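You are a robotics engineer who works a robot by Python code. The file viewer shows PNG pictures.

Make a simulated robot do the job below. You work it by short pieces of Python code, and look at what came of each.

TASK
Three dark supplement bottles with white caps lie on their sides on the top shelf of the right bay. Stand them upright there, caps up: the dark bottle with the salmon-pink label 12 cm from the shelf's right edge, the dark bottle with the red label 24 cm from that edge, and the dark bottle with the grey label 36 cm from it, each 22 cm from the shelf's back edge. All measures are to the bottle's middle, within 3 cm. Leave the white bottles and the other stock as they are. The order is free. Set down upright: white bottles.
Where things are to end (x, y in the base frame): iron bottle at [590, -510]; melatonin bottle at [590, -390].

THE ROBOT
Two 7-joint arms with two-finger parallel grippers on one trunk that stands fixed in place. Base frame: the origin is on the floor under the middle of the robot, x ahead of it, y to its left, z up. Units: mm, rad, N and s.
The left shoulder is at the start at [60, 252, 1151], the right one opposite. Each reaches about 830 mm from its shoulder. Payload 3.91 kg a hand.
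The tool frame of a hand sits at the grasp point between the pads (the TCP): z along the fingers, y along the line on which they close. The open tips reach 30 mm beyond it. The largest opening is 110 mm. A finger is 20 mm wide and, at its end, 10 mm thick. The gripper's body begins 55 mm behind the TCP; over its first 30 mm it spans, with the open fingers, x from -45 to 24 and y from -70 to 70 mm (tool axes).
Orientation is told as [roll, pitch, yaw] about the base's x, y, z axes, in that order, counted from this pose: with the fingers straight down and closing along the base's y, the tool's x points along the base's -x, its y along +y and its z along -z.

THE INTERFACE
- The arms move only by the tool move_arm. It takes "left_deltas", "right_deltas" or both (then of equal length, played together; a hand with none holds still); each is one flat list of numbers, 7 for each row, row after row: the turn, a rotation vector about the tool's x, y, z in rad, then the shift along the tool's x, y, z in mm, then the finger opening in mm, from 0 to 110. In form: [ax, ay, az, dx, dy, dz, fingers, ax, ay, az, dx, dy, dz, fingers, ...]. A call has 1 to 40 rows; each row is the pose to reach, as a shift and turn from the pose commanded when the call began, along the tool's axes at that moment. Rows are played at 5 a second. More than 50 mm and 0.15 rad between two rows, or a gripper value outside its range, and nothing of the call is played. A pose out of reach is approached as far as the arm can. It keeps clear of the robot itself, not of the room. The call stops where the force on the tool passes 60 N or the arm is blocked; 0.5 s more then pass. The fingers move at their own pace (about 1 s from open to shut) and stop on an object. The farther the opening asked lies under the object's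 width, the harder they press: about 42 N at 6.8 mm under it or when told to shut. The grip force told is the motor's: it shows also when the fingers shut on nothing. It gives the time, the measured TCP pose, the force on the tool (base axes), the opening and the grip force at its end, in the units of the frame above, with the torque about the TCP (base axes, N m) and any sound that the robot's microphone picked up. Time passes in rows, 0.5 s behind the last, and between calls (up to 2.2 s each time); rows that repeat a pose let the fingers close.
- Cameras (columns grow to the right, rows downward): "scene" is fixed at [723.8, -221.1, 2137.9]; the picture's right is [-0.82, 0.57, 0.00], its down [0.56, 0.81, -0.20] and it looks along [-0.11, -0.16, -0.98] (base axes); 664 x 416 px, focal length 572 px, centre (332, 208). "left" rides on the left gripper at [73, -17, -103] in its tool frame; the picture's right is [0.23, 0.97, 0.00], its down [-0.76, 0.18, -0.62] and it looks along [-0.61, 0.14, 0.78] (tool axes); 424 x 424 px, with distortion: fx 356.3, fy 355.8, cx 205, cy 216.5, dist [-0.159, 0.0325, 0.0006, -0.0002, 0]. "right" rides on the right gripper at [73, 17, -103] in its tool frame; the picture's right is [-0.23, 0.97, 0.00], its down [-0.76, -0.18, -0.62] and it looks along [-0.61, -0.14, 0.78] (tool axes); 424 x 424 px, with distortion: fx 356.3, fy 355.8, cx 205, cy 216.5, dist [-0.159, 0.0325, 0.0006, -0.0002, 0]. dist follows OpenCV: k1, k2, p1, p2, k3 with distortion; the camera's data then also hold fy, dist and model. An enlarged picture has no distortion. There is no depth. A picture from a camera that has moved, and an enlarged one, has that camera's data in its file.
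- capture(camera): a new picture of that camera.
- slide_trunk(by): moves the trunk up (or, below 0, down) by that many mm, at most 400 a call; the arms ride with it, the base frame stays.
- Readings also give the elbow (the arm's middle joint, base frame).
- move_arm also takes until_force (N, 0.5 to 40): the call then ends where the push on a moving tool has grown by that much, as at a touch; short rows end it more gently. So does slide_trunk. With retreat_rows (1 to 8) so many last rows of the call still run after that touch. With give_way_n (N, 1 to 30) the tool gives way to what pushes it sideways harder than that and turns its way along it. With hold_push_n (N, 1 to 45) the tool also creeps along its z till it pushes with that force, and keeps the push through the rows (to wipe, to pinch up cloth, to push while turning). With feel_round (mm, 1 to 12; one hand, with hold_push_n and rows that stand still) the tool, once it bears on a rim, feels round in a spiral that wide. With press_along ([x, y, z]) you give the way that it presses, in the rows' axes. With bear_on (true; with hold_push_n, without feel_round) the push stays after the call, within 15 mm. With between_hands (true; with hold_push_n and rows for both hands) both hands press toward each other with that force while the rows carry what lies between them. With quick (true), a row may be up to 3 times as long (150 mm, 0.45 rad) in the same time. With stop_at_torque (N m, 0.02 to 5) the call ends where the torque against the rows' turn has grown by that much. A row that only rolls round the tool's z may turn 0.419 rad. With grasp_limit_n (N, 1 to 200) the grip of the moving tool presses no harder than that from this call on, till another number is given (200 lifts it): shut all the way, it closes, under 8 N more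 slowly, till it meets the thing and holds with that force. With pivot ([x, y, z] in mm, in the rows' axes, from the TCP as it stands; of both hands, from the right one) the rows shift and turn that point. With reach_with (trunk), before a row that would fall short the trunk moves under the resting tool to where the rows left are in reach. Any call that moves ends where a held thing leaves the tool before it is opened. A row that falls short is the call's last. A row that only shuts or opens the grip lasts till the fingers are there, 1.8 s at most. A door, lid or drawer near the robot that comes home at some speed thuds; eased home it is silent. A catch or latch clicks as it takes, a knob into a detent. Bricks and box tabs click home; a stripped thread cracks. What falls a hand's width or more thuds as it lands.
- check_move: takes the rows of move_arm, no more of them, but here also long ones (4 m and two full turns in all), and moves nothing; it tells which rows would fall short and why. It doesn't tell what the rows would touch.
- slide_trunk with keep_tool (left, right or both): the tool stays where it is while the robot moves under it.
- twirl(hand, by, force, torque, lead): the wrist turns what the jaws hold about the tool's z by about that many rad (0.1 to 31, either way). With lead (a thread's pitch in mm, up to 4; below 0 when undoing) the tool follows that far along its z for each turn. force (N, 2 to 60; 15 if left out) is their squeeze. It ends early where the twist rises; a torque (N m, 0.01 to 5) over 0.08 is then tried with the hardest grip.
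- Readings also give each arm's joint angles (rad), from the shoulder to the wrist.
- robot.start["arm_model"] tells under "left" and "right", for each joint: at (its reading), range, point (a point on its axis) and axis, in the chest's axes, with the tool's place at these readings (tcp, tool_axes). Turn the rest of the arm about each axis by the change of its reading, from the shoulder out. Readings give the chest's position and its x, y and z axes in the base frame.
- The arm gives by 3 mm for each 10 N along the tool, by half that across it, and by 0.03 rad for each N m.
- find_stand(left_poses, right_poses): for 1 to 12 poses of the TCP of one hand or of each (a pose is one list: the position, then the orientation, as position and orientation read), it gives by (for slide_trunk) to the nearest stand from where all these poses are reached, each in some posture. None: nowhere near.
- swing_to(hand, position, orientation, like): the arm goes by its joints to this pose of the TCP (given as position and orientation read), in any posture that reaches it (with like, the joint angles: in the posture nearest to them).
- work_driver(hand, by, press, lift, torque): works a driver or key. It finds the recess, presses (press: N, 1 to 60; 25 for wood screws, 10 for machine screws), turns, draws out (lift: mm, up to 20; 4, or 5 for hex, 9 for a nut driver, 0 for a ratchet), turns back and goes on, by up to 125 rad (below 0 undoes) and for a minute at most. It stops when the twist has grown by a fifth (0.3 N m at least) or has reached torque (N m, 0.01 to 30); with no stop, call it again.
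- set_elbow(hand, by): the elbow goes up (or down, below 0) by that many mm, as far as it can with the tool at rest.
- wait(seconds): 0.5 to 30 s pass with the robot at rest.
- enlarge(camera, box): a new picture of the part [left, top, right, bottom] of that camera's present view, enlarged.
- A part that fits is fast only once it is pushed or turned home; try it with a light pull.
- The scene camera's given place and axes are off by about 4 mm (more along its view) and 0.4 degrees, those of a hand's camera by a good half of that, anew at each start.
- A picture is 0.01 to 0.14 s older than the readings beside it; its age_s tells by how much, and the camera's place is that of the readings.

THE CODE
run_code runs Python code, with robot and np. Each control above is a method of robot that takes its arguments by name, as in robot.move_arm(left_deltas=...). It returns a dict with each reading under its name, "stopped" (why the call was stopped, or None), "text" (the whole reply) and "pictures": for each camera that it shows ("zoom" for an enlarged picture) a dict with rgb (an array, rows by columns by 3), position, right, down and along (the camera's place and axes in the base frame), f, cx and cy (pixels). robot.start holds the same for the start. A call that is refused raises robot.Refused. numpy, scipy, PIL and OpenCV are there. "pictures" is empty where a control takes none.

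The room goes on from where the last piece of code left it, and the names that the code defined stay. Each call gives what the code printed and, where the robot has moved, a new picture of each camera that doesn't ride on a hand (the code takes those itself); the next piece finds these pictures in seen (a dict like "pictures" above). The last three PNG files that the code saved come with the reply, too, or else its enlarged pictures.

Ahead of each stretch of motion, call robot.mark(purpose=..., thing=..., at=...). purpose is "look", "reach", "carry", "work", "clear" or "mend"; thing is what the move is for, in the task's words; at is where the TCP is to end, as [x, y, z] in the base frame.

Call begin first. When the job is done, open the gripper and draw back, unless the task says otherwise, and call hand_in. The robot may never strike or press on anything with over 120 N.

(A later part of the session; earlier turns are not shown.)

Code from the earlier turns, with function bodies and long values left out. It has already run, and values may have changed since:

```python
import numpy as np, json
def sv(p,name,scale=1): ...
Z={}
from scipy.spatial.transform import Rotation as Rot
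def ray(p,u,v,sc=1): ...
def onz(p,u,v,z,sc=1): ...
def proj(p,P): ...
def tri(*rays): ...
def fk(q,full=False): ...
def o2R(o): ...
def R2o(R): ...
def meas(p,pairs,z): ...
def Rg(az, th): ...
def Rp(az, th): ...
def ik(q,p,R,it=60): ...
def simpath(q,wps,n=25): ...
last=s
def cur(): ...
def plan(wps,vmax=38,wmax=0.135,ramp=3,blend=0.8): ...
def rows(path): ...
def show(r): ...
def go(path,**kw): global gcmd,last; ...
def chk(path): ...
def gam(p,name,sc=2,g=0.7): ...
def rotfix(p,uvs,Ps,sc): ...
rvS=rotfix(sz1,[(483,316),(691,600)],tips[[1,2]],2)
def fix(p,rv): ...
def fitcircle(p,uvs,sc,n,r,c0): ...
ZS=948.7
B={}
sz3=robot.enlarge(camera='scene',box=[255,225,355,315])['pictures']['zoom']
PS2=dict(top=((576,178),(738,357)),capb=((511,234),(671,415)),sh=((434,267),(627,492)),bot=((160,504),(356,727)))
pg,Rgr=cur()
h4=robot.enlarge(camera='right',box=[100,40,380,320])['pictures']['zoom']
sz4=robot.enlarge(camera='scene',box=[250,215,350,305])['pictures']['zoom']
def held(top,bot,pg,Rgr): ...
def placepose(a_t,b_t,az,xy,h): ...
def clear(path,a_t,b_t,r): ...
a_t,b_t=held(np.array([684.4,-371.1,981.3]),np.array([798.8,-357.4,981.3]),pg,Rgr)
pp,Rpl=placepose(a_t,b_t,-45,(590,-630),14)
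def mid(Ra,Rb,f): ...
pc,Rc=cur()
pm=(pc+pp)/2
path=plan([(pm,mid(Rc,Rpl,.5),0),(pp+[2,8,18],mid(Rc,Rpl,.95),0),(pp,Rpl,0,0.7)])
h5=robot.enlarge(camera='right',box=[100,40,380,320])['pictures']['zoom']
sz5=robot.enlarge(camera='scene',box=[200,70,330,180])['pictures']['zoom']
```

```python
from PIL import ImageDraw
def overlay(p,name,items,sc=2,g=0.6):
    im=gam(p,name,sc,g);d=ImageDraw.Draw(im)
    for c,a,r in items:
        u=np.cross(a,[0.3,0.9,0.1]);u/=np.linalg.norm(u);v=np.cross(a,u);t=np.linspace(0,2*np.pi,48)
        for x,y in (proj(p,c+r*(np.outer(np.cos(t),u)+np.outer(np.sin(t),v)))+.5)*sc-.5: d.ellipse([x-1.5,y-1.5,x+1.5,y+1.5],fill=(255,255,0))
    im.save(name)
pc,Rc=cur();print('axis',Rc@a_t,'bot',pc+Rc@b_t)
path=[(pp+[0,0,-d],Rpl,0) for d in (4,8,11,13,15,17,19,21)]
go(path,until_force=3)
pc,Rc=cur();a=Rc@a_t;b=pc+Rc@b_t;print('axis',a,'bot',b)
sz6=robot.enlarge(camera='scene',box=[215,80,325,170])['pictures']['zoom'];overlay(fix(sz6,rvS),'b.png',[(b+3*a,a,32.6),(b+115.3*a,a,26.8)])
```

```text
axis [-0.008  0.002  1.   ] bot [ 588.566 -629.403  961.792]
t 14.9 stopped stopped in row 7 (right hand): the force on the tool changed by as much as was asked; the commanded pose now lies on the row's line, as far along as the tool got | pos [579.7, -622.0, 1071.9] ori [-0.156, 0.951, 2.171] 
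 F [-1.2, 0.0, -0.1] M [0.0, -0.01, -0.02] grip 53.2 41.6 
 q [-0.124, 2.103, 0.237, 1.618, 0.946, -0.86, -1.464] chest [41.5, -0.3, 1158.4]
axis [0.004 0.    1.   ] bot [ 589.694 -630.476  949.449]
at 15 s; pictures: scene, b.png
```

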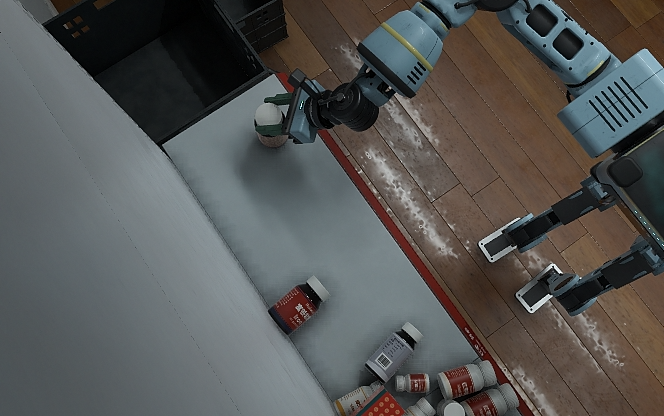

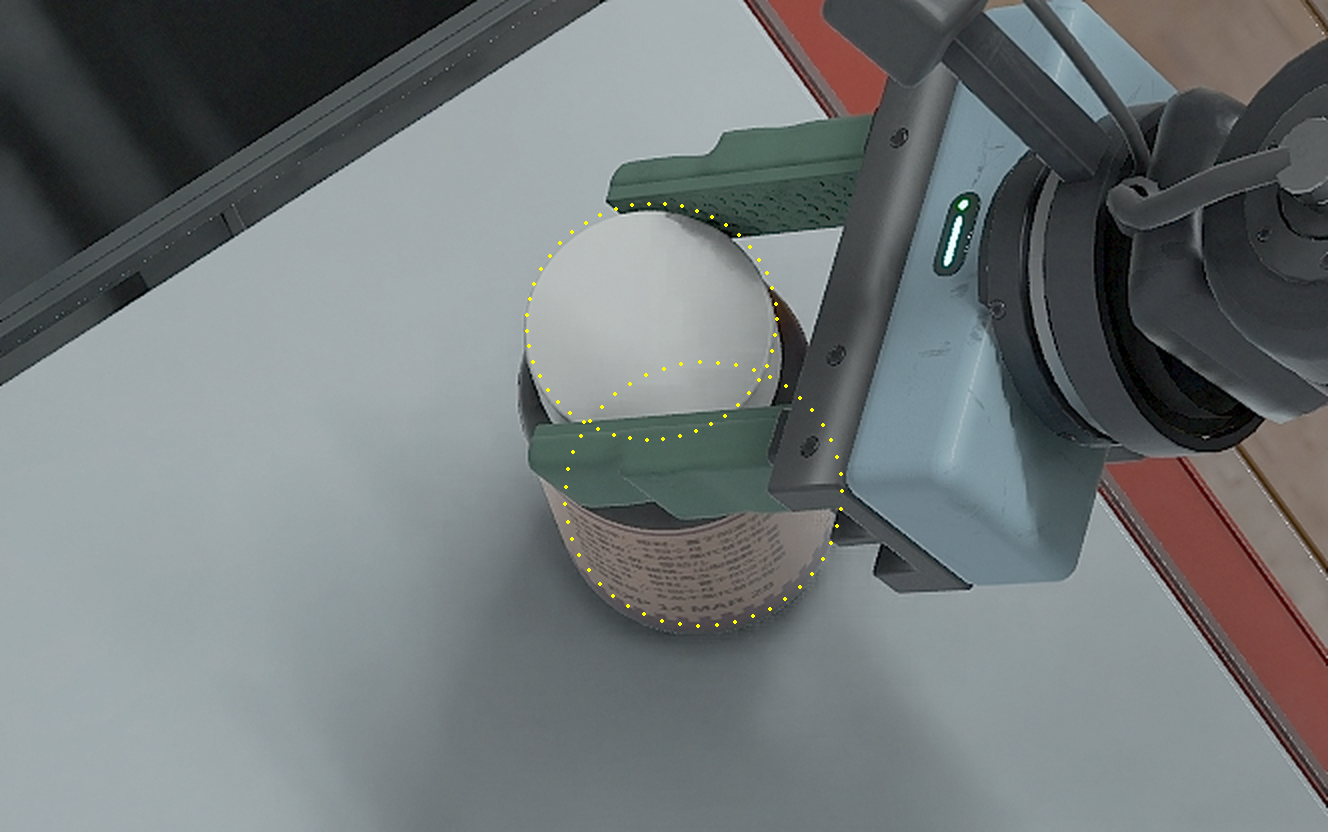

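```python
def box(x,y,z,n=5): return np.array(np.meshgrid(np.linspace(*x,n),np.linspace(*y,n),np.linspace(*z,n))).reshape(3,-1).T
def gpts(g):
    h=max(g,50)/2
    f=np.r_[box((-10,10),(h,h+10),(3,30)),box((-10,10),(h,h+15),(-55,3))];f=np.r_[f,f*[1,-1,1]]
    b=np.r_[box((-45,24),(-70,70),(-100,-55),9),box((55,95),(0,36),(-125,-85)),box((-55,55),(-55,55),(-240,-100))]
    return f,b
def dcyl(P,b,a,L,r):
    t=(P-b)@a;rad=np.linalg.norm(P-b-np.outer(t,a),axis=1)-r;ax=np.maximum(-t,t-L)
    return np.min(np.hypot(np.maximum(rad,0),np.maximum(ax,0))+np.minimum(np.maximum(rad,ax),0))
UP=np.array([0,0,1.])
def unit(v): return v/np.linalg.norm(v)
OB={'sal':(np.array([590,-630,ZS]),UP,116,33),'red':(B['red'][3],unit(B['red'][0]-B['red'][3]),116,33),'grey':(B['grey'][3],unit(B['grey'][0]-B['grey'][3]),121,27)}
def hclear(path):
    q=np.array(last['right_joint angles'])
    for p,R,g in path:
        f,b=gpts(g);P=np.r_[f,b]@R.T+p;q,er=ik(q,p,R)
        print(p.round(),round(g),'shelf %.0f wall %.0f'%(P[:,2].min()-ZS,808-P[:,0].max()),{k:int(dcyl(P,*o)) for k,o in OB.items()},q.round(2),round(er,3))
pc,Rc=cur()
back=pc-38*Rc[:,2]+[0,0,22]
robot.mark(purpose='clear',thing='dark bottle with the salmon-pink label',at=[float(x) for x in back.round()])
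gcmd=90.
path=[(pc,Rc,90.)]+plan([(back,Rc,90)],vmax=25,ramp=2)
go(path)
R2=Rg(5.83,55);aR=OB['red'][1]
g2=B['red'][0]-56*aR-14*R2[:,2]
pre2=g2-85*R2[:,2]
pc,Rc=cur();pm=(pc+pre2)/2;pm[2]=1115
path=plan([(pm,mid(Rc,R2,.5),90),(pre2,R2,90),(g2,R2,90,0.6)])
hclear(path);chk(path)
sz=robot.enlarge(camera='scene',box=[245,270,335,340])['pictures']['zoom'];overlay(fix(sz,rvS),'b.png',[(B['red'][3],aR,32.6),(B['red'][0],aR,26.8)])
```

```text
t 16.9 stopped None | pos [557.5, -599.1, 1115.1] ori [-0.156, 0.951, 2.171] 
 F [-0.6, -0.1, 1.0] M [0.0, 0.01, 0.02] grip 90.3 0.0 
 q [0.065, 2.093, 0.194, 1.737, 1.004, -0.97, -1.522] chest [41.6, -0.3, 1158.4]
[ 558. -598. 1115.] 90 shelf 136 wall 188 {'sal': 28, 'red': 245, 'grey': 362} [ 0.06  2.1   0.2   1.73  1.02 -0.97 -1.52] 0.0
[ 562. -590. 1115.] 90 shelf 133 wall 184 {'sal': 24, 'red': 238, 'grey': 356} [ 0.02  2.12  0.24  1.72  1.06 -0.99 -1.46] 0.0
[ 568. -575. 1115.] 90 shelf 128 wall 177 {'sal': 21, 'red': 227, 'grey': 347} [-0.03  2.15  0.3   1.7   1.13 -1.02 -1.37] 0.0
[ 576. -558. 1115.] 90 shelf 124 wall 169 {'sal': 25, 'red': 217, 'grey': 340} [-0.08  2.19  0.35  1.67  1.21 -1.05 -1.27] 0.0
[ 583. -541. 1115.] 90 shelf 120 wall 162 {'sal': 32, 'red': 211, 'grey': 335} [-0.13  2.23  0.41  1.64  1.29 -1.08 -1.17] 0.0
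[ 590. -525. 1115.] 90 shelf 117 wall 155 {'sal': 46, 'red': 207, 'grey': 332} [-0.17  2.26  0.46  1.6   1.36 -1.1  -1.07] 0.0
[ 598. -508. 1115.] 90 shelf 114 wall 147 {'sal': 64, 'red': 204, 'grey': 322} [-0.2   2.29  0.5   1.56  1.43 -1.11 -0.97] 0.0
[ 605. -492. 1115.] 90 shelf 112 wall 140 {'sal': 84, 'red': 199, 'grey': 306} [-0.24  2.32  0.54  1.53  1.5  -1.12 -0.88] 0.0
[ 612. -475. 1115.] 90 shelf 111 wall 134 {'sal': 107, 'red': 190, 'grey': 290} [-0.27  2.34  0.58  1.49  1.56 -1.13 -0.78] 0.0
[ 619. -459. 1115.] 90 shelf 111 wall 127 {'sal': 130, 'red': 167, 'grey': 270} [-0.3   2.37  0.62  1.46  1.62 -1.13 -0.68] 0.0
[ 627. -442. 1112.] 90 shelf 109 wall 122 {'sal': 146, 'red': 144, 'grey': 252} [-0.33  2.39  0.65  1.43  1.67 -1.12 -0.57] 0.0
[ 634. -425. 1107.] 90 shelf 105 wall 117 {'sal': 157, 'red': 120, 'grey': 235} [-0.36  2.4   0.67  1.41  1.72 -1.1  -0.46] 0.0
[ 641. -409. 1101.] 90 shelf 100 wall 112 {'sal': 167, 'red': 98, 'grey': 221} [-0.38  2.42  0.69  1.4   1.75 -1.08 -0.35] 0.0
[ 648. -393. 1095.] 90 shelf 95 wall 108 {'sal': 179, 'red': 77, 'grey': 209} [-0.41  2.43  0.72  1.39  1.78 -1.04 -0.23] 0.0
[ 656. -376. 1090.] 90 shelf 91 wall 104 {'sal': 190, 'red': 58, 'grey': 199} [-0.44  2.45  0.73  1.38  1.81 -1.   -0.1 ] 0.0
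[ 663. -359. 1084.] 90 shelf 88 wall 100 {'sal': 195, 'red': 42, 'grey': 183} [-0.46  2.46  0.75  1.38  1.82 -0.95  0.03] 0.0
[ 670. -342. 1078.] 90 shelf 86 wall 96 {'sal': 201, 'red': 33, 'grey': 167} [-0.48  2.48  0.76  1.38  1.83 -0.9   0.17] 0.0
[ 677. -326. 1072.] 90 shelf 85 wall 93 {'sal': 210, 'red': 27, 'grey': 151} [-0.5   2.49  0.76  1.38  1.84 -0.84  0.3 ] 0.0
[ 685. -310. 1066.] 90 shelf 83 wall 89 {'sal': 221, 'red': 27, 'grey': 135} [-0.52  2.51  0.76  1.39  1.83 -0.78  0.45] 0.0
[ 694. -299. 1055.] 90 shelf 76 wall 82 {'sal': 229, 'red': 28, 'grey': 123} [-0.55  2.54  0.76  1.37  1.82 -0.72  0.55] 0.0
[ 707. -296. 1038.] 90 shelf 59 wall 71 {'sal': 231, 'red': 19, 'grey': 118} [-0.64  2.54  0.83  1.31  1.77 -0.73  0.56] 0.002
[ 720. -295. 1020.] 90 shelf 41 wall 58 {'sal': 232, 'red': 12, 'grey': 114} [-0.74  2.54  0.94  1.24  1.7  -0.76  0.54] 0.006
[ 731. -294. 1003.] 90 shelf 24 wall 46 {'sal': 235, 'red': 11, 'grey': 109} [-0.84  2.54  1.06  1.17  1.63 -0.79  0.52] 0.015
[ 738. -293.  994.] 90 shelf 15 wall 40 {'sal': 237, 'red': 11, 'grey': 106} [-0.91  2.54  1.15  1.13  1.57 -0.82  0.5 ] 0.021
[ 738. -293.  993.] 90 shelf 14 wall 39 {'sal': 237, 'red': 10, 'grey': 106} [-0.94  2.54  1.19  1.13  1.55 -0.84  0.5 ] 0.012
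25 rows: every row is in reach
at 17 s; pictures: scene, b.png
```

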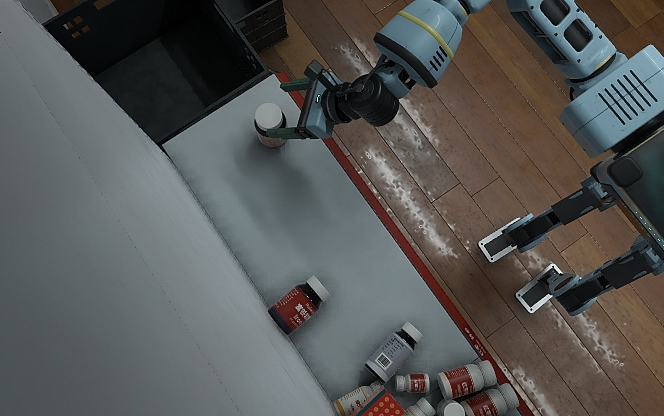

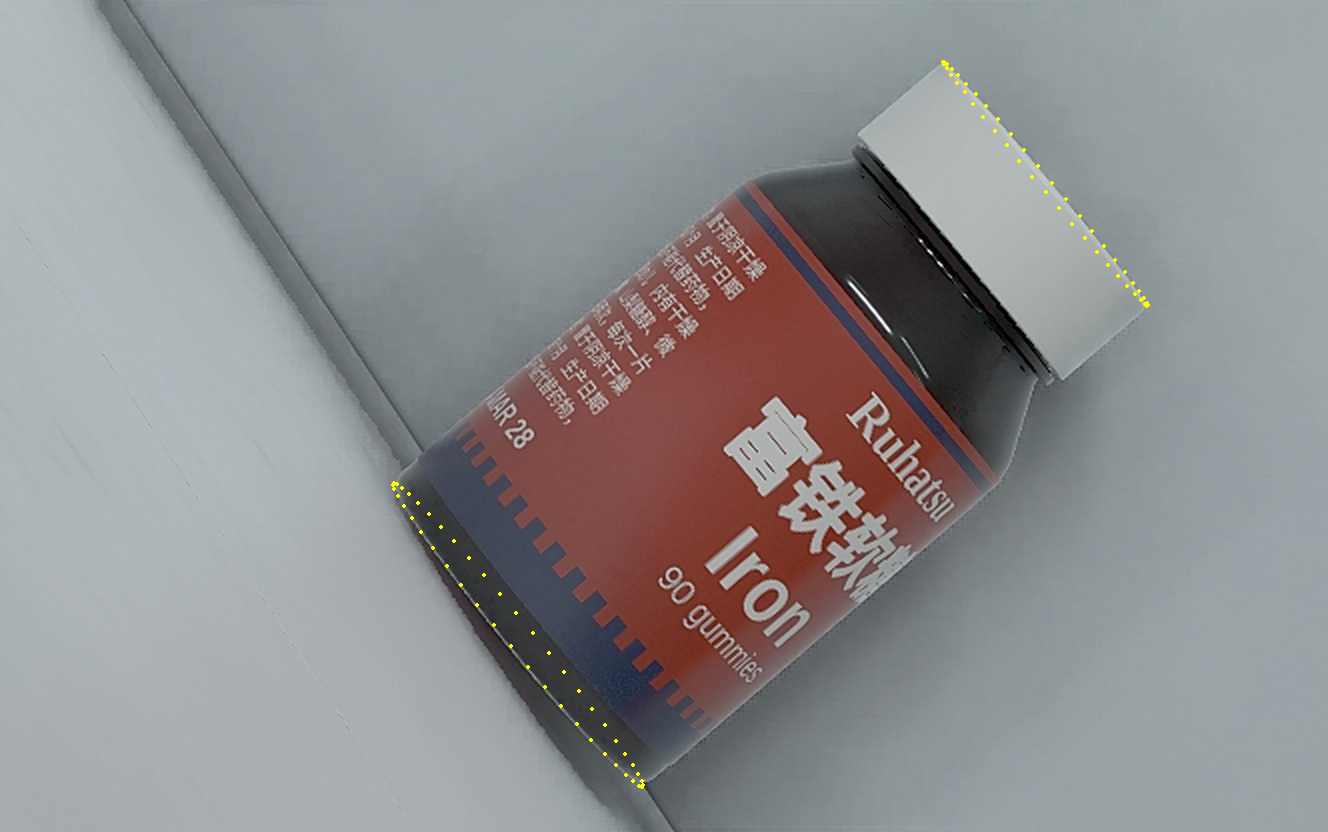

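```python
robot.mark(purpose='reach',thing='dark bottle with the red label',at=[float(x) for x in g2.round()])
r=go(path)
pc,Rc=cur();print('err',pc-g2,Rot.from_matrix(Rc@R2.T).as_rotvec())
if r['stopped'] is None and np.linalg.norm(pc-g2)<5:
    go([(pc,Rc,0.)])
pg,Rgr=cur()
h6=robot.capture(camera='right')['pictures']['right'];gam(h6,'a.png',2,0.7)
sz7=robot.enlarge(camera='scene',box=[245,265,345,345])['pictures']['zoom'];overlay(fix(sz7,rvS),'b.png',[(B['red'][3],aR,32.6),(B['red'][0],aR,26.8)])
```

```text
t 22.3 stopped None | pos [740.8, -296.1, 993.7] ori [0.0, -0.609, 0.101] 
 F [0.5, -0.5, 0.4] M [-0.02, 0.03, -0.01] grip 90.3 0.0 
 q [-0.901, 2.56, 1.101, 1.112, 1.621, -0.796, 0.485] chest [41.9, 0.3, 1161.1]
err [ 2.533 -3.042  0.932] [-0.     0.002 -0.001]
t 23.9 stopped None | pos [740.8, -296.1, 993.8] ori [0.0, -0.61, 0.097] 
 F [0.0, 0.4, 1.1] M [0.02, 0.01, -0.02] grip 64.7 41.6 
 q [-0.899, 2.56, 1.1, 1.114, 1.62, -0.796, 0.496] chest [42.0, 0.3, 1161.0]
at 24 s; pictures: scene, a.png, b.png
```

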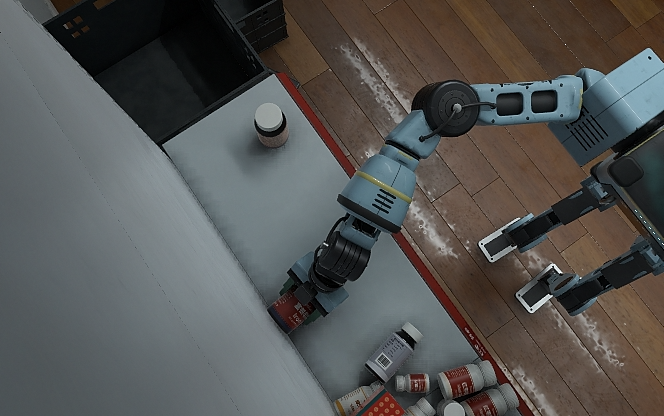

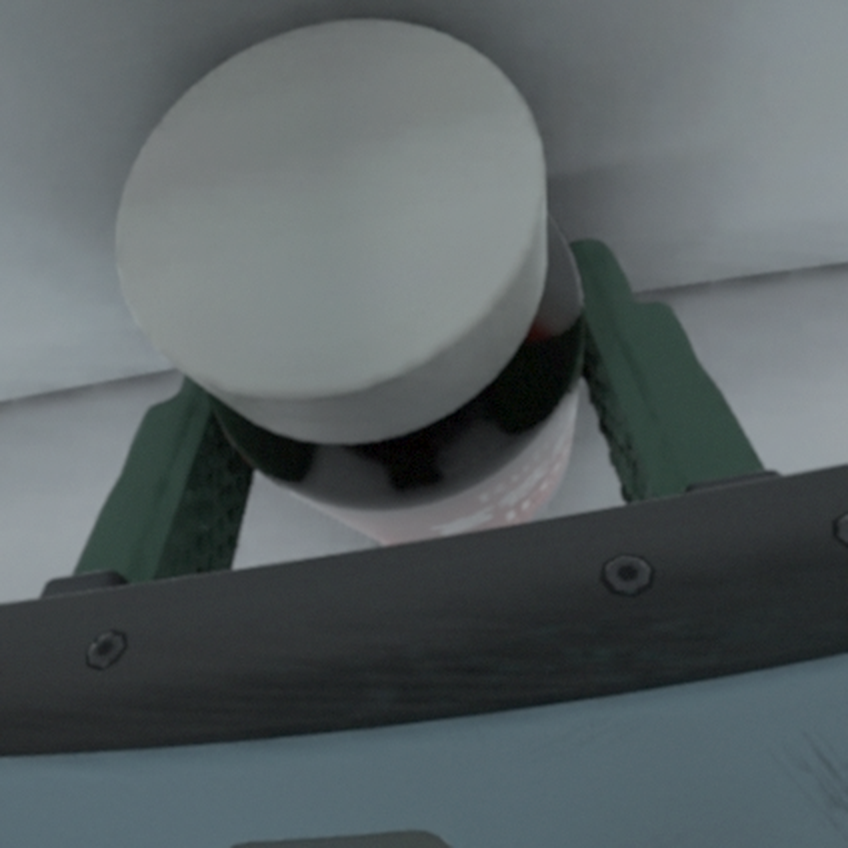

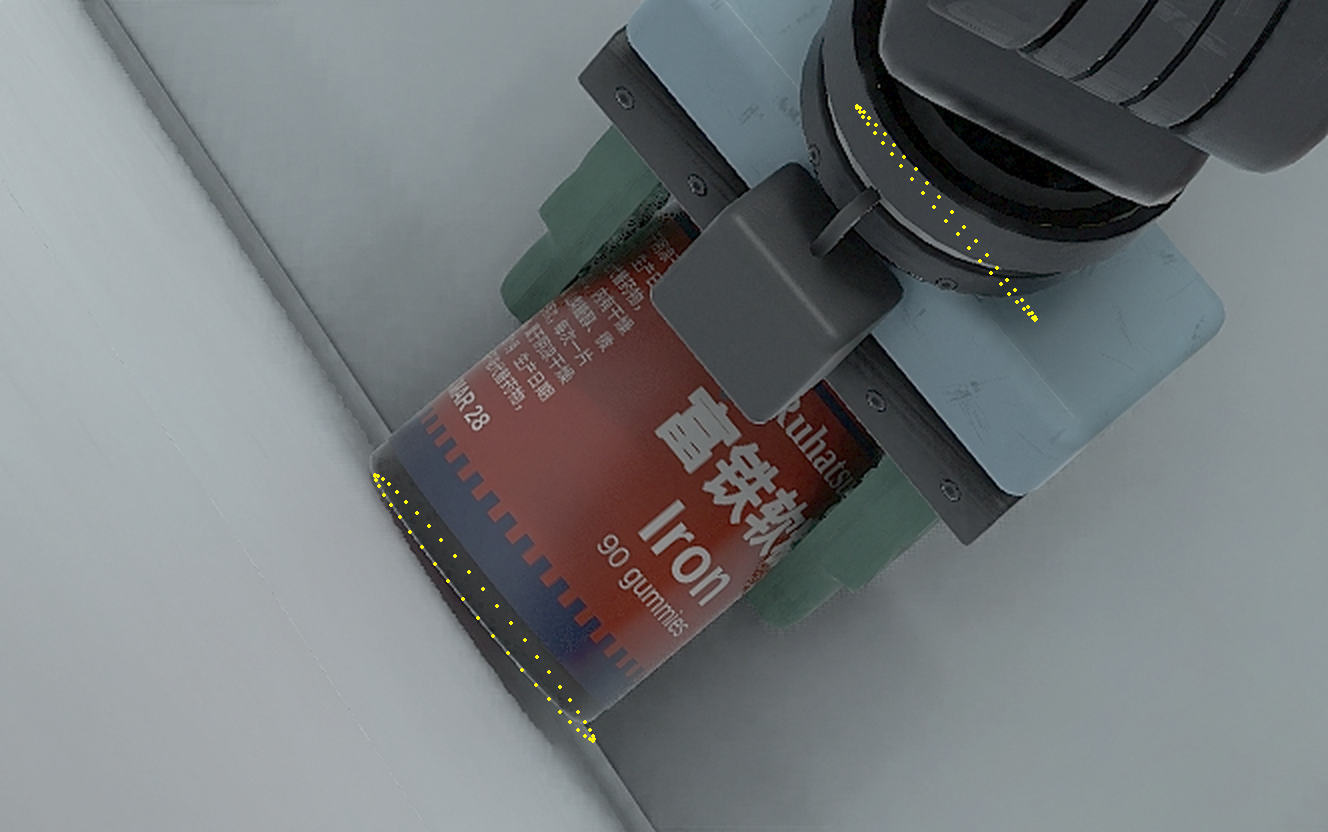

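```python
a_t,b_t=held(B['red'][0]+[0,-3.3,0],B['red'][3]+[0,-3.3,0],pg,Rgr);print(a_t,b_t)
OB.pop('red')
pp,Rpl=placepose(a_t,b_t,-50,(590,-510),8)
pc,Rc=cur()
p_l=pc+[-28,-8,45]
pm=(p_l+pp)/2;pm[2]=1065
path=plan([(p_l,mid(Rc,Rpl,.03),0,0.7),(pm,mid(Rc,Rpl,.5),0),(pp+[3,7,20],mid(Rc,Rpl,.95),0),(pp,Rpl,0,0.7)])
clear(path,a_t,b_t,33);hclear(path+[(pp-[0,0,8],Rpl,90)]);chk(path)
```

```text
[ 0.82  -0.005 -0.573] [-45.932   0.313  47.354]
[ 740. -296.  995.] bot [ 805. -290.  982.] zmin 1 xmax 808 ymin -322 ymax -257 cam [ 620. -291. 1038.] [-0.93  2.54  1.18  1.11  1.57 -0.84  0.49] 0.022
[ 734. -298. 1005.] bot [ 798. -291.  992.] zmin 11 xmax 802 ymin -324 ymax -258 cam [ 614. -294. 1048.] [-0.9   2.53  1.18  1.15  1.56 -0.86  0.48] 0.0
[ 722. -302. 1024.] bot [ 786. -293. 1010.] zmin 28 xmax 790 ymin -326 ymax -261 cam [ 602. -299. 1068.] [-0.86  2.49  1.18  1.21  1.56 -0.91  0.47] 0.0
[ 711. -309. 1038.] bot [ 774. -298. 1022.] zmin 41 xmax 780 ymin -330 ymax -266 cam [ 592. -310. 1085.] [-0.82  2.47  1.17  1.24  1.57 -0.96  0.4 ] 0.0
[ 703. -319. 1043.] bot [ 765. -305. 1024.] zmin 42 xmax 774 ymin -337 ymax -273 cam [ 586. -325. 1094.] [-0.8   2.46  1.16  1.25  1.59 -1.02  0.28] 0.0
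[ 696. -330. 1046.] bot [ 755. -312. 1023.] zmin 42 xmax 767 ymin -343 ymax -281 cam [ 582. -341. 1102.] [-0.78  2.45  1.15  1.25  1.59 -1.07  0.16] 0.0
[ 688. -341. 1049.] bot [ 745. -321. 1022.] zmin 41 xmax 760 ymin -351 ymax -290 cam [ 578. -357. 1110.] [-0.76  2.45  1.13  1.26  1.58 -1.12  0.04] 0.0
[ 681. -352. 1052.] bot [ 735. -329. 1021.] zmin 41 xmax 752 ymin -359 ymax -300 cam [ 574. -371. 1119.] [-0.74  2.44  1.12  1.27  1.57 -1.16 -0.07] 0.0
[ 674. -363. 1054.] bot [ 724. -339. 1020.] zmin 41 xmax 744 ymin -368 ymax -310 cam [ 571. -385. 1127.] [-0.72  2.43  1.1   1.28  1.56 -1.2  -0.18] 0.0
[ 666. -374. 1058.] bot [ 713. -349. 1019.] zmin 41 xmax 736 ymin -377 ymax -321 cam [ 569. -398. 1136.] [-0.69  2.42  1.07  1.3   1.53 -1.23 -0.29] 0.0
[ 659. -385. 1060.] bot [ 702. -360. 1018.] zmin 41 xmax 727 ymin -388 ymax -332 cam [ 566. -410. 1145.] [-0.67  2.41  1.05  1.33  1.5  -1.26 -0.38] 0.0
[ 652. -396. 1063.] bot [ 691. -371. 1017.] zmin 41 xmax 718 ymin -399 ymax -343 cam [ 564. -420. 1153.] [-0.65  2.4   1.02  1.36  1.47 -1.29 -0.48] 0.0
[ 644. -407. 1063.] bot [ 680. -383. 1013.] zmin 40 xmax 708 ymin -411 ymax -355 cam [ 562. -430. 1158.] [-0.63  2.38  0.99  1.4   1.43 -1.3  -0.57] 0.0
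[ 637. -418. 1061.] bot [ 669. -395. 1008.] zmin 36 xmax 698 ymin -424 ymax -367 cam [ 561. -439. 1161.] [-0.61  2.36  0.96  1.44  1.38 -1.31 -0.65] 0.0
[ 629. -429. 1058.] bot [ 657. -409. 1002.] zmin 33 xmax 688 ymin -438 ymax -380 cam [ 559. -447. 1163.] [-0.59  2.34  0.93  1.49  1.33 -1.32 -0.74] 0.0
[ 622. -439. 1055.] bot [ 646. -422.  997.] zmin 30 xmax 678 ymin -452 ymax -393 cam [ 557. -454. 1164.] [-0.57  2.32  0.89  1.53  1.27 -1.32 -0.82] 0.0
[ 615. -450. 1053.] bot [ 636. -436.  992.] zmin 28 xmax 668 ymin -467 ymax -406 cam [ 555. -460. 1164.] [-0.55  2.3   0.85  1.58  1.21 -1.32 -0.89] 0.0
[ 607. -461. 1050.] bot [ 625. -451.  987.] zmin 26 xmax 657 ymin -483 ymax -420 cam [ 552. -465. 1165.] [-0.53  2.27  0.81  1.63  1.14 -1.32 -0.97] 0.0
[ 600. -471. 1047.] bot [ 615. -466.  983.] zmin 25 xmax 647 ymin -498 ymax -434 cam [ 549. -470. 1164.] [-0.51  2.25  0.77  1.68  1.07 -1.31 -1.05] 0.0
[ 593. -482. 1044.] bot [ 605. -482.  979.] zmin 24 xmax 637 ymin -514 ymax -449 cam [ 546. -475. 1162.] [-0.48  2.21  0.72  1.73  1.   -1.3  -1.13] 0.0
[ 586. -492. 1039.] bot [ 596. -496.  974.] zmin 22 xmax 629 ymin -529 ymax -463 cam [ 543. -478. 1158.] [-0.46  2.19  0.68  1.78  0.92 -1.28 -1.2 ] 0.0
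[ 583. -498. 1029.] bot [ 592. -505.  964.] zmin 14 xmax 625 ymin -538 ymax -472 cam [ 541. -479. 1148.] [-0.46  2.17  0.64  1.8   0.85 -1.27 -1.23] 0.0
[ 582. -500. 1022.] bot [ 590. -510.  957.] zmin 9 xmax 623 ymin -543 ymax -477 cam [ 541. -479. 1141.] [-0.47  2.17  0.62  1.81  0.82 -1.26 -1.25] 0.0
[ 582. -500. 1021.] bot [ 590. -510.  957.] zmin 8 xmax 623 ymin -543 ymax -477 cam [ 541. -479. 1140.] [-0.47  2.17  0.62  1.81  0.81 -1.25 -1.25] 0.0
[ 740. -296.  995.] 0 shelf 16 wall 39 {'sal': 235, 'grey': 110} [-0.93  2.54  1.18  1.11  1.57 -0.84  0.49] 0.022
[ 734. -298. 1005.] 0 shelf 26 wall 45 {'sal': 232, 'grey': 114} [-0.9   2.53  1.18  1.15  1.56 -0.86  0.48] 0.0
[ 722. -302. 1024.] 0 shelf 44 wall 57 {'sal': 228, 'grey': 124} [-0.86  2.49  1.18  1.21  1.56 -0.91  0.47] 0.0
[ 711. -309. 1038.] 0 shelf 56 wall 67 {'sal': 224, 'grey': 135} [-0.82  2.47  1.17  1.24  1.57 -0.96  0.4 ] 0.0
[ 703. -319. 1043.] 0 shelf 58 wall 72 {'sal': 216, 'grey': 145} [-0.8   2.46  1.16  1.25  1.59 -1.02  0.28] 0.0
[ 696. -330. 1046.] 0 shelf 58 wall 78 {'sal': 208, 'grey': 155} [-0.78  2.45  1.15  1.25  1.59 -1.07  0.16] 0.0
[ 688. -341. 1049.] 0 shelf 59 wall 79 {'sal': 203, 'grey': 160} [-0.76  2.45  1.13  1.26  1.58 -1.12  0.04] 0.0
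[ 681. -352. 1052.] 0 shelf 61 wall 81 {'sal': 200, 'grey': 163} [-0.74  2.44  1.12  1.27  1.57 -1.16 -0.07] 0.0
[ 674. -363. 1054.] 0 shelf 63 wall 84 {'sal': 189, 'grey': 166} [-0.72  2.43  1.1   1.28  1.56 -1.2  -0.18] 0.0
[ 666. -374. 1058.] 0 shelf 66 wall 88 {'sal': 179, 'grey': 172} [-0.69  2.42  1.07  1.3   1.53 -1.23 -0.29] 0.0
[ 659. -385. 1060.] 0 shelf 69 wall 93 {'sal': 172, 'grey': 178} [-0.67  2.41  1.05  1.33  1.5  -1.26 -0.38] 0.0
[ 652. -396. 1063.] 0 shelf 71 wall 99 {'sal': 167, 'grey': 188} [-0.65  2.4   1.02  1.36  1.47 -1.29 -0.48] 0.0
[ 644. -407. 1063.] 0 shelf 70 wall 107 {'sal': 163, 'grey': 199} [-0.63  2.38  0.99  1.4   1.43 -1.3  -0.57] 0.0
[ 637. -418. 1061.] 0 shelf 68 wall 115 {'sal': 159, 'grey': 209} [-0.61  2.36  0.96  1.44  1.38 -1.31 -0.65] 0.0
[ 629. -429. 1058.] 0 shelf 66 wall 126 {'sal': 148, 'grey': 218} [-0.59  2.34  0.93  1.49  1.33 -1.32 -0.74] 0.0
[ 622. -439. 1055.] 0 shelf 64 wall 136 {'sal': 132, 'grey': 228} [-0.57  2.32  0.89  1.53  1.27 -1.32 -0.82] 0.0
[ 615. -450. 1053.] 0 shelf 63 wall 148 {'sal': 117, 'grey': 233} [-0.55  2.3   0.85  1.58  1.21 -1.32 -0.89] 0.0
[ 607. -461. 1050.] 0 shelf 63 wall 156 {'sal': 101, 'grey': 230} [-0.53  2.27  0.81  1.63  1.14 -1.32 -0.97] 0.0
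[ 600. -471. 1047.] 0 shelf 63 wall 162 {'sal': 87, 'grey': 225} [-0.51  2.25  0.77  1.68  1.07 -1.31 -1.05] 0.0
[ 593. -482. 1044.] 0 shelf 63 wall 169 {'sal': 73, 'grey': 223} [-0.48  2.21  0.72  1.73  1.   -1.3  -1.13] 0.0
[ 586. -492. 1039.] 0 shelf 61 wall 175 {'sal': 62, 'grey': 223} [-0.46  2.19  0.68  1.78  0.92 -1.28 -1.2 ] 0.0
[ 583. -498. 1029.] 0 shelf 53 wall 178 {'sal': 55, 'grey': 220} [-0.46  2.17  0.64  1.8   0.85 -1.27 -1.23] 0.0
[ 582. -500. 1022.] 0 shelf 48 wall 180 {'sal': 52, 'grey': 219} [-0.47  2.17  0.62  1.81  0.82 -1.26 -1.25] 0.0
[ 582. -500. 1021.] 0 shelf 47 wall 180 {'sal': 52, 'grey': 219} [-0.47  2.17  0.62  1.81  0.81 -1.25 -1.25] 0.0
[ 582. -500. 1013.] 90 shelf 39 wall 164 {'sal': 44, 'grey': 215} [-0.49  2.17  0.62  1.81  0.8  -1.25 -1.23] 0.0
24 rows: every row is in reach
at 24 s; pictures: scene
```

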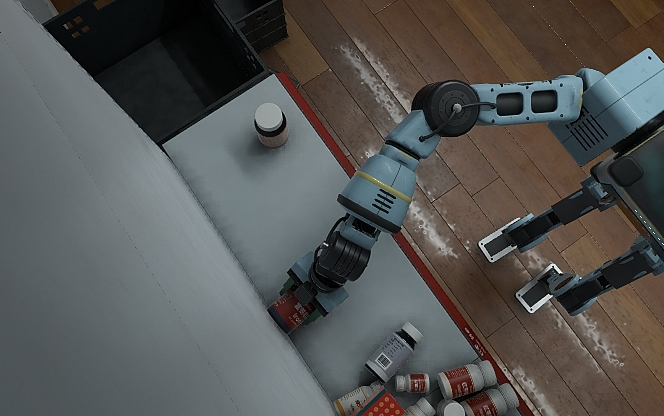

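```python
robot.mark(purpose='carry',thing='dark bottle with the red label',at=[float(x) for x in (pp-[0,0,8]).round()])
r=go(path)
pc,Rc=cur();a=Rc@a_t;b=pc+Rc@b_t;print('axis',a,'bot',b)
h7=robot.capture(camera='right')['pictures']['right'];gam(h7,'a.png',2,0.7)
sz=robot.enlarge(camera='scene',box=[240,95,380,215])['pictures']['zoom'];overlay(fix(sz,rvS),'b.png',[(b+3*a,a,32.6),(b+115.3*a,a,26.8)])
```

```text
t 29.0 stopped None | pos [582.4, -499.2, 1020.1] ori [-0.007, 0.958, 2.26] 
 F [-0.3, -0.4, -0.9] M [-0.02, 0.01, 0.0] grip 64.7 41.7 
 q [-0.414, 2.22, 0.522, 1.82, 0.846, -1.21, -1.192] chest [43.1, 0.5, 1158.6]
axis [ 0.002 -0.002  1.   ] bot [ 590.248 -508.696  955.289]
at 29 s; pictures: scene, a.png, b.png
```

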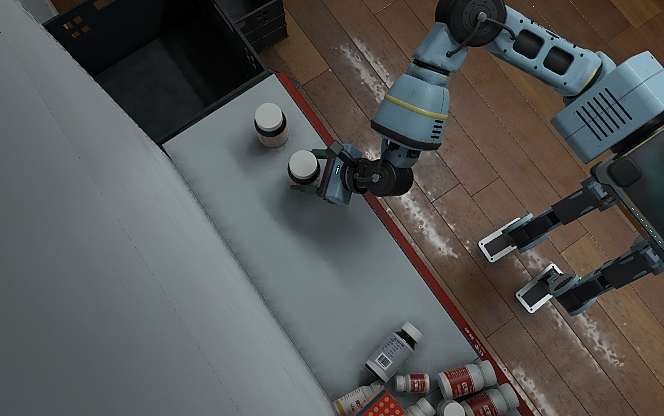

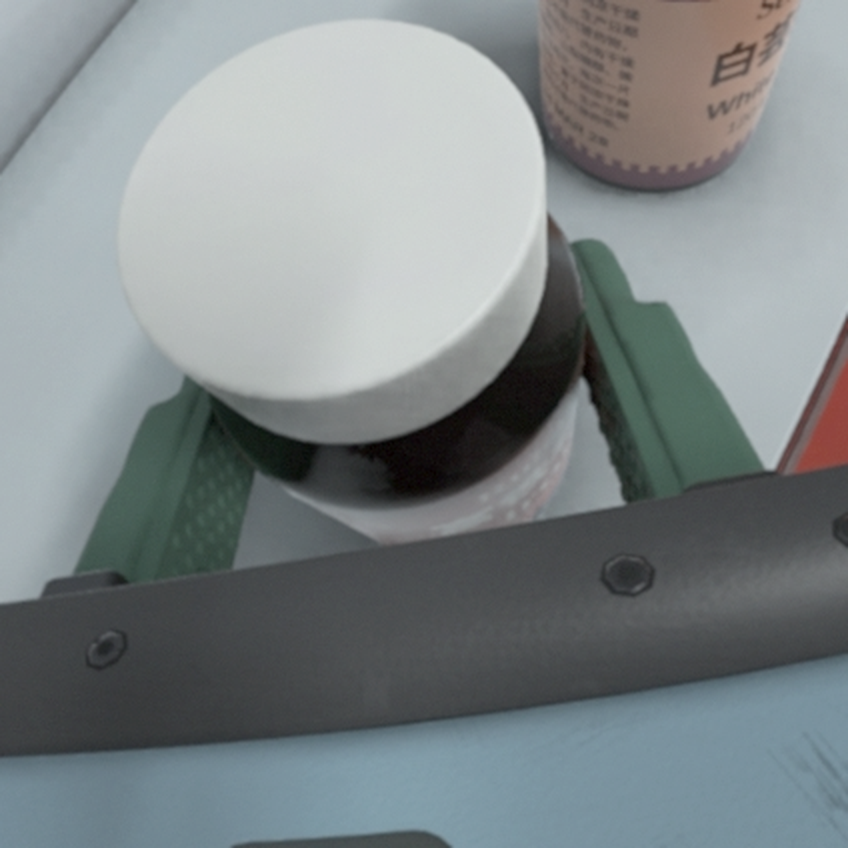

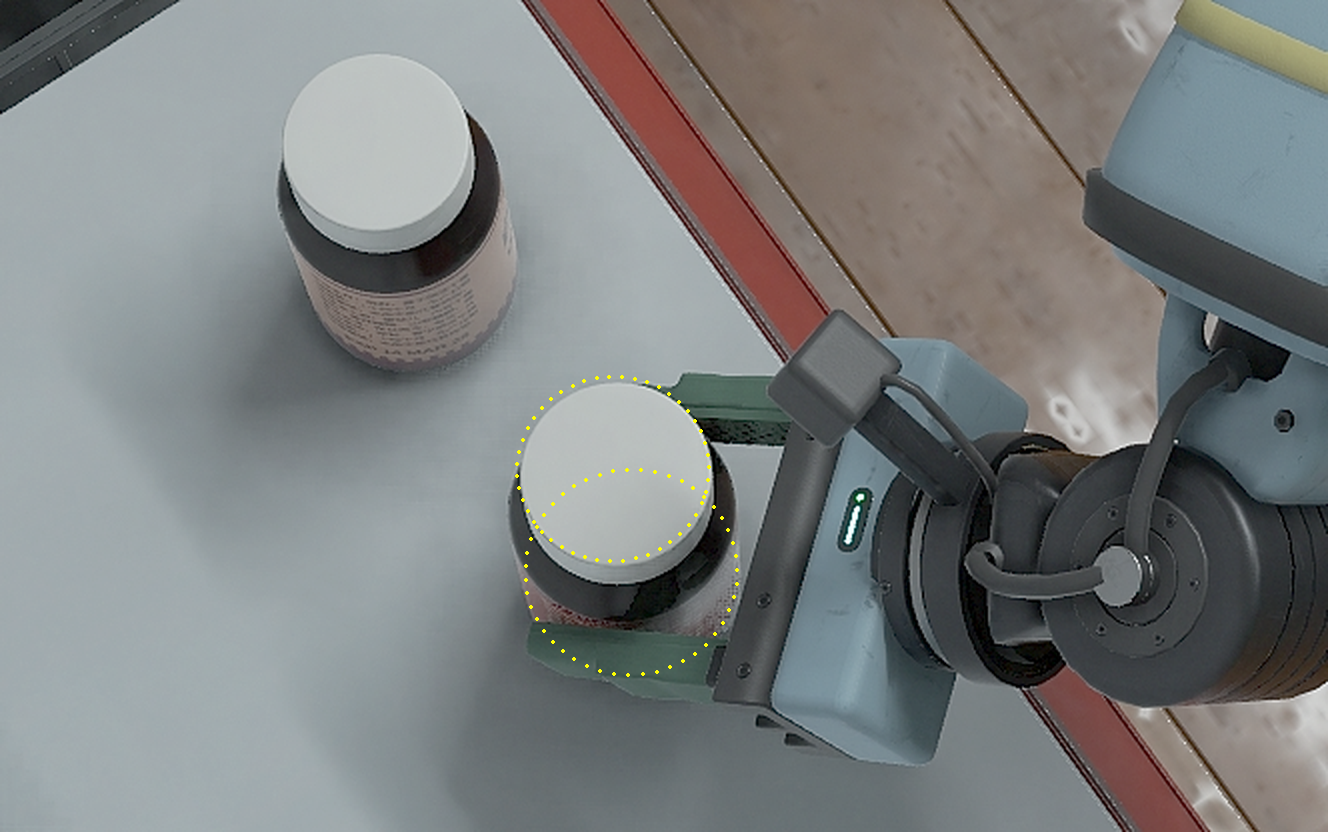

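```python
pc,Rc=cur()
path=[(pc+[0,-1,-d],Rc,0) for d in (3,5,7,9,11,13)]
r=go(path,until_force=3)
pc,Rc=cur();a=Rc@a_t;b=pc+Rc@b_t;print('axis',a,'bot',b)
OB['red']=(np.array([b[0],b[1],ZS]),UP,116,33)
z2=fix(Z['z2'],rvS)
fa=onz(z2,742,586,ZS+19,2);fb=onz(z2,998,584,ZS+19,2);print('folic',fa,fb)
ra=onz(z2,1090,610,ZS+28,2);rb=onz(z2,1328,530,ZS+28,2);print('red date',ra,rb)
va=onz(z2,600,600,ZS+27,2);vb=onz(z2,320,820,ZS+27,2);print('vit',va,vb)
for z in (30,60,90):print('box corner',z,onz(z2,647,600,ZS+z,2),onz(z2,818,800,ZS+z,2))
print('upright white',onz(z2,1188,810,ZS+100,2))
OB['folic']=(fa,unit(fb-fa),np.linalg.norm(fb-fa),19.5)
OB['date']=(ra,unit(rb-ra),115,29)
OB['vit']=(va,unit(vb-va),100,27)
u_=onz(z2,1188,810,ZS+100,2);OB['upw']=(np.array([u_[0],u_[1],ZS]),UP,120,28)
aG=OB['grey'][1]
sz=robot.enlarge(camera='scene',box=[330,296,530,416])['pictures']['zoom'];overlay(fix(sz,rvS),'b.png',[(B['grey'][3],aG,26.6),(B['grey'][0],aG,21.5)])
```

```text
t 30.5 stopped stopped in row 5 (right hand): the force on the tool changed by as much as was asked; the commanded pose now lies on the row's line, as far along as the tool got | pos [582.3, -500.2, 1014.1] ori [-0.008, 0.96, 2.259] 
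 F [0.3, -0.4, -1.1] M [-0.03, 0.02, -0.02] grip 64.7 41.8 
 q [-0.422, 2.22, 0.517, 1.82, 0.834, -1.204, -1.18] chest [43.0, 0.7, 1158.6]
axis [ 0.001 -0.     1.   ] bot [ 590.258 -509.774  949.314]
folic [679.7   -59.134 967.7  ] [624.582 -21.721 967.7  ]
red date [609.648  -4.608 976.7  ] [547.015  14.478 976.7  ]
vit [712.207 -78.243 975.7  ] [802.403 -74.959 975.7  ]
box corner 30 [702.277 -71.741 978.7  ] [694.871  -7.164 978.7  ]
box corner 60 [ 702.834  -75.607 1008.7  ] [ 695.62   -12.701 1008.7  ]
box corner 90 [ 703.391  -79.472 1038.7  ] [ 696.368  -18.237 1038.7  ]
upright white [ 624.947   32.139 1048.7  ]
at 31 s; pictures: scene, b.png
```

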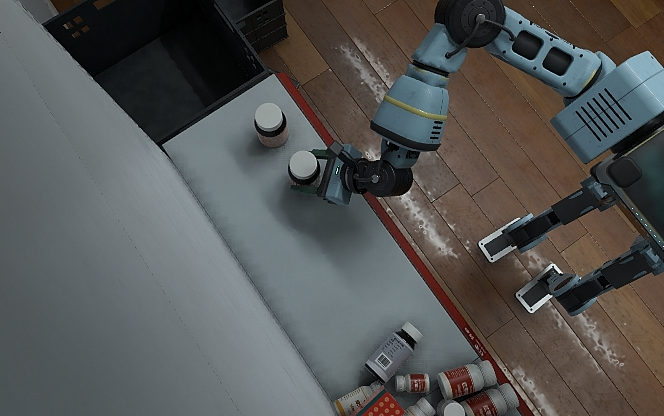

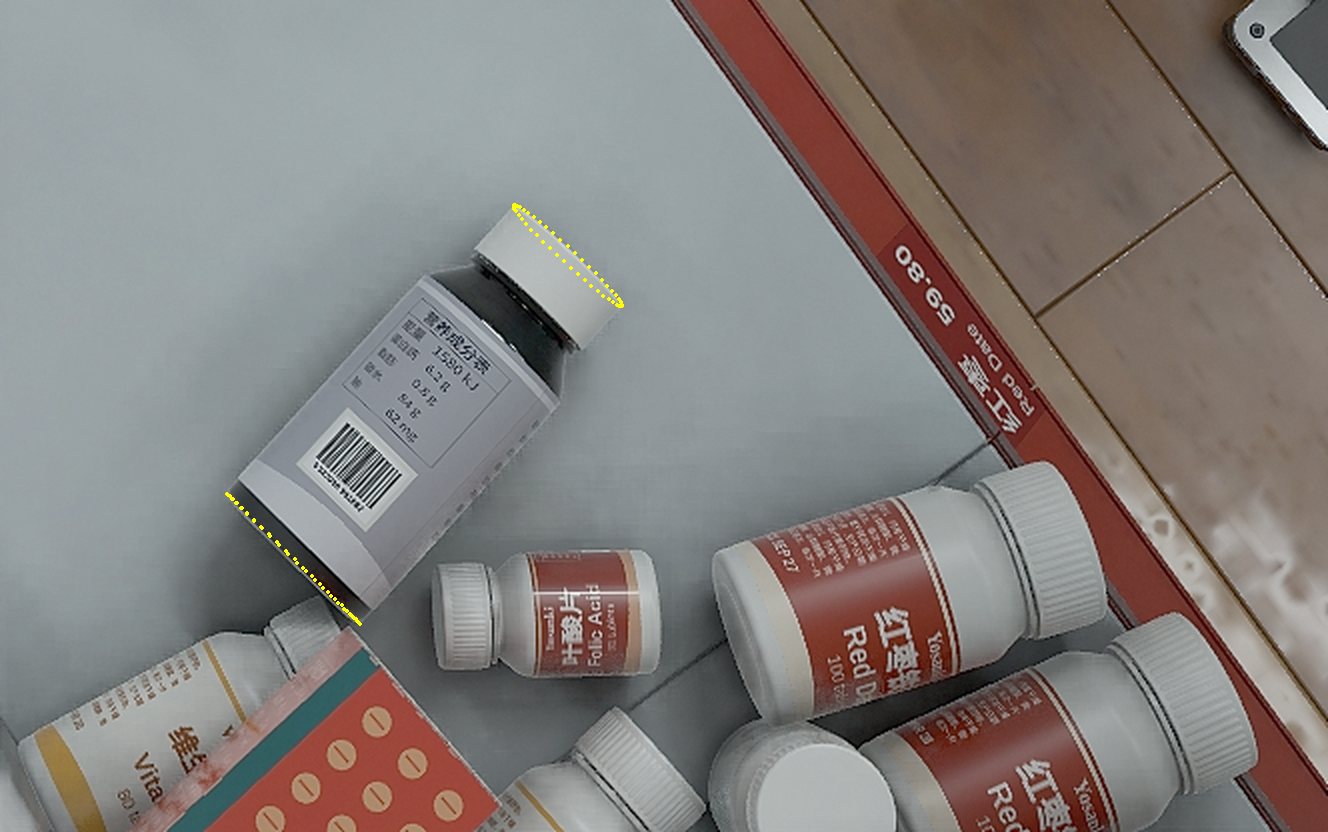

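```python
pc,Rc=cur()
back=pc-68*Rc[:,2]+[0,0,8]
robot.mark(purpose='clear',thing='dark bottle with the red label',at=[float(x) for x in back.round()])
gcmd=90.
path=[(pc,Rc,90.)]+plan([(back,Rc,90)],vmax=28,ramp=2)
go(path)
R3=Rg(11.74,55)
g3=B['grey'][0]-47*aG-17*R3[:,2]-1.0*R3[:,1]
pre3=g3-75*R3[:,2]
pc,Rc=cur();pm=(pc+pre3)/2;pm[2]=1085;pm[0]+=5
path=plan([(pm,mid(Rc,R3,.5),68),(pre3,R3,68)])
full=path+[(pre3+(g3-pre3)*f,R3,68) for f in (.33,.66,1)]
hclear(full);chk(full)
```

```text
t 32.3 stopped None | pos [546.1, -457.3, 1061.4] ori [-0.008, 0.96, 2.259] 
 F [-0.1, 0.5, -0.2] M [0.0, 0.01, 0.0] grip 89.6 0.1 
 q [-0.271, 2.218, 0.529, 2.005, 0.918, -1.358, -1.169] chest [43.1, 0.7, 1158.6]
[ 546. -456. 1062.] 90 shelf 87 wall 200 {'sal': 100, 'grey': 215, 'red': 26, 'folic': 309, 'date': 302, 'vit': 305, 'upw': 316} [-0.28  2.22  0.53  2.    0.93 -1.36 -1.17] 0.0
[ 547. -447. 1063.] 89 shelf 85 wall 199 {'sal': 110, 'grey': 209, 'red': 27, 'folic': 301, 'date': 298, 'vit': 297, 'upw': 307} [-0.29  2.24  0.57  1.99  0.97 -1.37 -1.11] 0.0
[ 550. -430. 1065.] 86 shelf 83 wall 197 {'sal': 129, 'grey': 202, 'red': 35, 'folic': 290, 'date': 294, 'vit': 284, 'upw': 294} [-0.32  2.27  0.63  1.96  1.06 -1.39 -1.02] 0.0
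[ 552. -411. 1068.] 84 shelf 81 wall 195 {'sal': 151, 'grey': 193, 'red': 48, 'folic': 281, 'date': 288, 'vit': 271, 'upw': 285} [-0.34  2.3   0.68  1.93  1.14 -1.41 -0.92] 0.0
[ 555. -393. 1071.] 81 shelf 80 wall 194 {'sal': 174, 'grey': 189, 'red': 65, 'folic': 273, 'date': 283, 'vit': 261, 'upw': 278} [-0.37  2.33  0.74  1.9   1.22 -1.42 -0.82] 0.0
[ 557. -374. 1073.] 79 shelf 80 wall 193 {'sal': 197, 'grey': 189, 'red': 84, 'folic': 266, 'date': 278, 'vit': 253, 'upw': 273} [-0.39  2.36  0.79  1.87  1.3  -1.43 -0.72] 0.0
[ 560. -355. 1076.] 77 shelf 81 wall 192 {'sal': 220, 'grey': 186, 'red': 104, 'folic': 262, 'date': 275, 'vit': 248, 'upw': 269} [-0.41  2.38  0.84  1.84  1.36 -1.43 -0.61] 0.0
[ 562. -337. 1078.] 74 shelf 82 wall 190 {'sal': 238, 'grey': 177, 'red': 118, 'folic': 259, 'date': 269, 'vit': 244, 'upw': 267} [-0.43  2.4   0.88  1.82  1.42 -1.43 -0.51] 0.0
[ 565. -319. 1081.] 72 shelf 84 wall 189 {'sal': 253, 'grey': 166, 'red': 134, 'folic': 254, 'date': 255, 'vit': 242, 'upw': 259} [-0.44  2.42  0.92  1.79  1.47 -1.42 -0.4 ] 0.0
[ 567. -300. 1083.] 69 shelf 87 wall 184 {'sal': 268, 'grey': 153, 'red': 149, 'folic': 245, 'date': 237, 'vit': 239, 'upw': 245} [-0.46  2.44  0.96  1.77  1.52 -1.4  -0.29] 0.0
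[ 569. -281. 1083.] 68 shelf 87 wall 181 {'sal': 283, 'grey': 136, 'red': 164, 'folic': 227, 'date': 217, 'vit': 230, 'upw': 228} [-0.48  2.45  0.99  1.76  1.55 -1.37 -0.16] 0.0
[ 570. -262. 1079.] 68 shelf 84 wall 180 {'sal': 299, 'grey': 112, 'red': 179, 'folic': 210, 'date': 199, 'vit': 214, 'upw': 209} [-0.5   2.46  1.01  1.76  1.57 -1.34 -0.03] 0.0
[ 572. -244. 1075.] 68 shelf 81 wall 181 {'sal': 315, 'grey': 89, 'red': 195, 'folic': 188, 'date': 182, 'vit': 195, 'upw': 188} [-0.52  2.47  1.04  1.77  1.58 -1.3   0.11] 0.0
[ 573. -226. 1072.] 68 shelf 77 wall 182 {'sal': 323, 'grey': 68, 'red': 208, 'folic': 167, 'date': 168, 'vit': 179, 'upw': 169} [-0.53  2.48  1.06  1.77  1.58 -1.25  0.25] 0.0
[ 575. -207. 1068.] 68 shelf 75 wall 185 {'sal': 332, 'grey': 49, 'red': 216, 'folic': 145, 'date': 148, 'vit': 163, 'upw': 150} [-0.55  2.5   1.07  1.79  1.56 -1.21  0.4 ] 0.0
[ 576. -188. 1064.] 68 shelf 73 wall 188 {'sal': 344, 'grey': 35, 'red': 226, 'folic': 125, 'date': 126, 'vit': 149, 'upw': 134} [-0.57  2.51  1.09  1.8   1.54 -1.15  0.56] 0.0
[ 577. -170. 1060.] 68 shelf 72 wall 190 {'sal': 356, 'grey': 26, 'red': 238, 'folic': 106, 'date': 105, 'vit': 137, 'upw': 119} [-0.59  2.52  1.1   1.82  1.5  -1.1   0.73] 0.0
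[ 579. -151. 1056.] 68 shelf 71 wall 192 {'sal': 371, 'grey': 22, 'red': 253, 'folic': 89, 'date': 86, 'vit': 127, 'upw': 106} [-0.62  2.54  1.13  1.83  1.44 -1.07  0.91] 0.001
[ 580. -134. 1053.] 68 shelf 71 wall 193 {'sal': 386, 'grey': 23, 'red': 267, 'folic': 75, 'date': 70, 'vit': 121, 'upw': 94} [-0.69  2.54  1.2   1.85  1.35 -1.08  1.06] 0.006
[ 581. -125. 1051.] 68 shelf 72 wall 193 {'sal': 396, 'grey': 28, 'red': 276, 'folic': 69, 'date': 62, 'vit': 117, 'upw': 84} [-0.74  2.54  1.25  1.86  1.29 -1.1   1.15] 0.008
[ 581. -124. 1051.] 68 shelf 72 wall 193 {'sal': 397, 'grey': 28, 'red': 278, 'folic': 68, 'date': 61, 'vit': 117, 'upw': 83} [-0.75  2.54  1.27  1.86  1.28 -1.11  1.16] 0.004
[ 595. -121. 1030.] 68 shelf 51 wall 180 {'sal': 397, 'grey': 14, 'red': 278, 'folic': 46, 'date': 47, 'vit': 100, 'upw': 71} [-0.86  2.54  1.34  1.81  1.22 -1.13  1.13] 0.025
[ 609. -118. 1010.] 68 shelf 31 wall 166 {'sal': 397, 'grey': 6, 'red': 278, 'folic': 26, 'date': 41, 'vit': 84, 'upw': 57} [-0.98  2.54  1.43  1.75  1.14 -1.16  1.09] 0.057
[ 623. -115.  989.] 68 shelf 10 wall 151 {'sal': 398, 'grey': 6, 'red': 279, 'folic': 9, 'date': 36, 'vit': 69, 'upw': 50} [-1.09  2.54  1.5   1.69  1.08 -1.17  1.04] 0.107
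24 rows: right hand would fall short: row 24 (row 24: joint 1, 2 at its end (1 is at the shoulder); short by 17.0 mm and 0.0 rad; another posture of the arm reaches the last pose; with reach_with the robot looks for a place from which the rows are in reach)
at 32 s; pictures: scene
```

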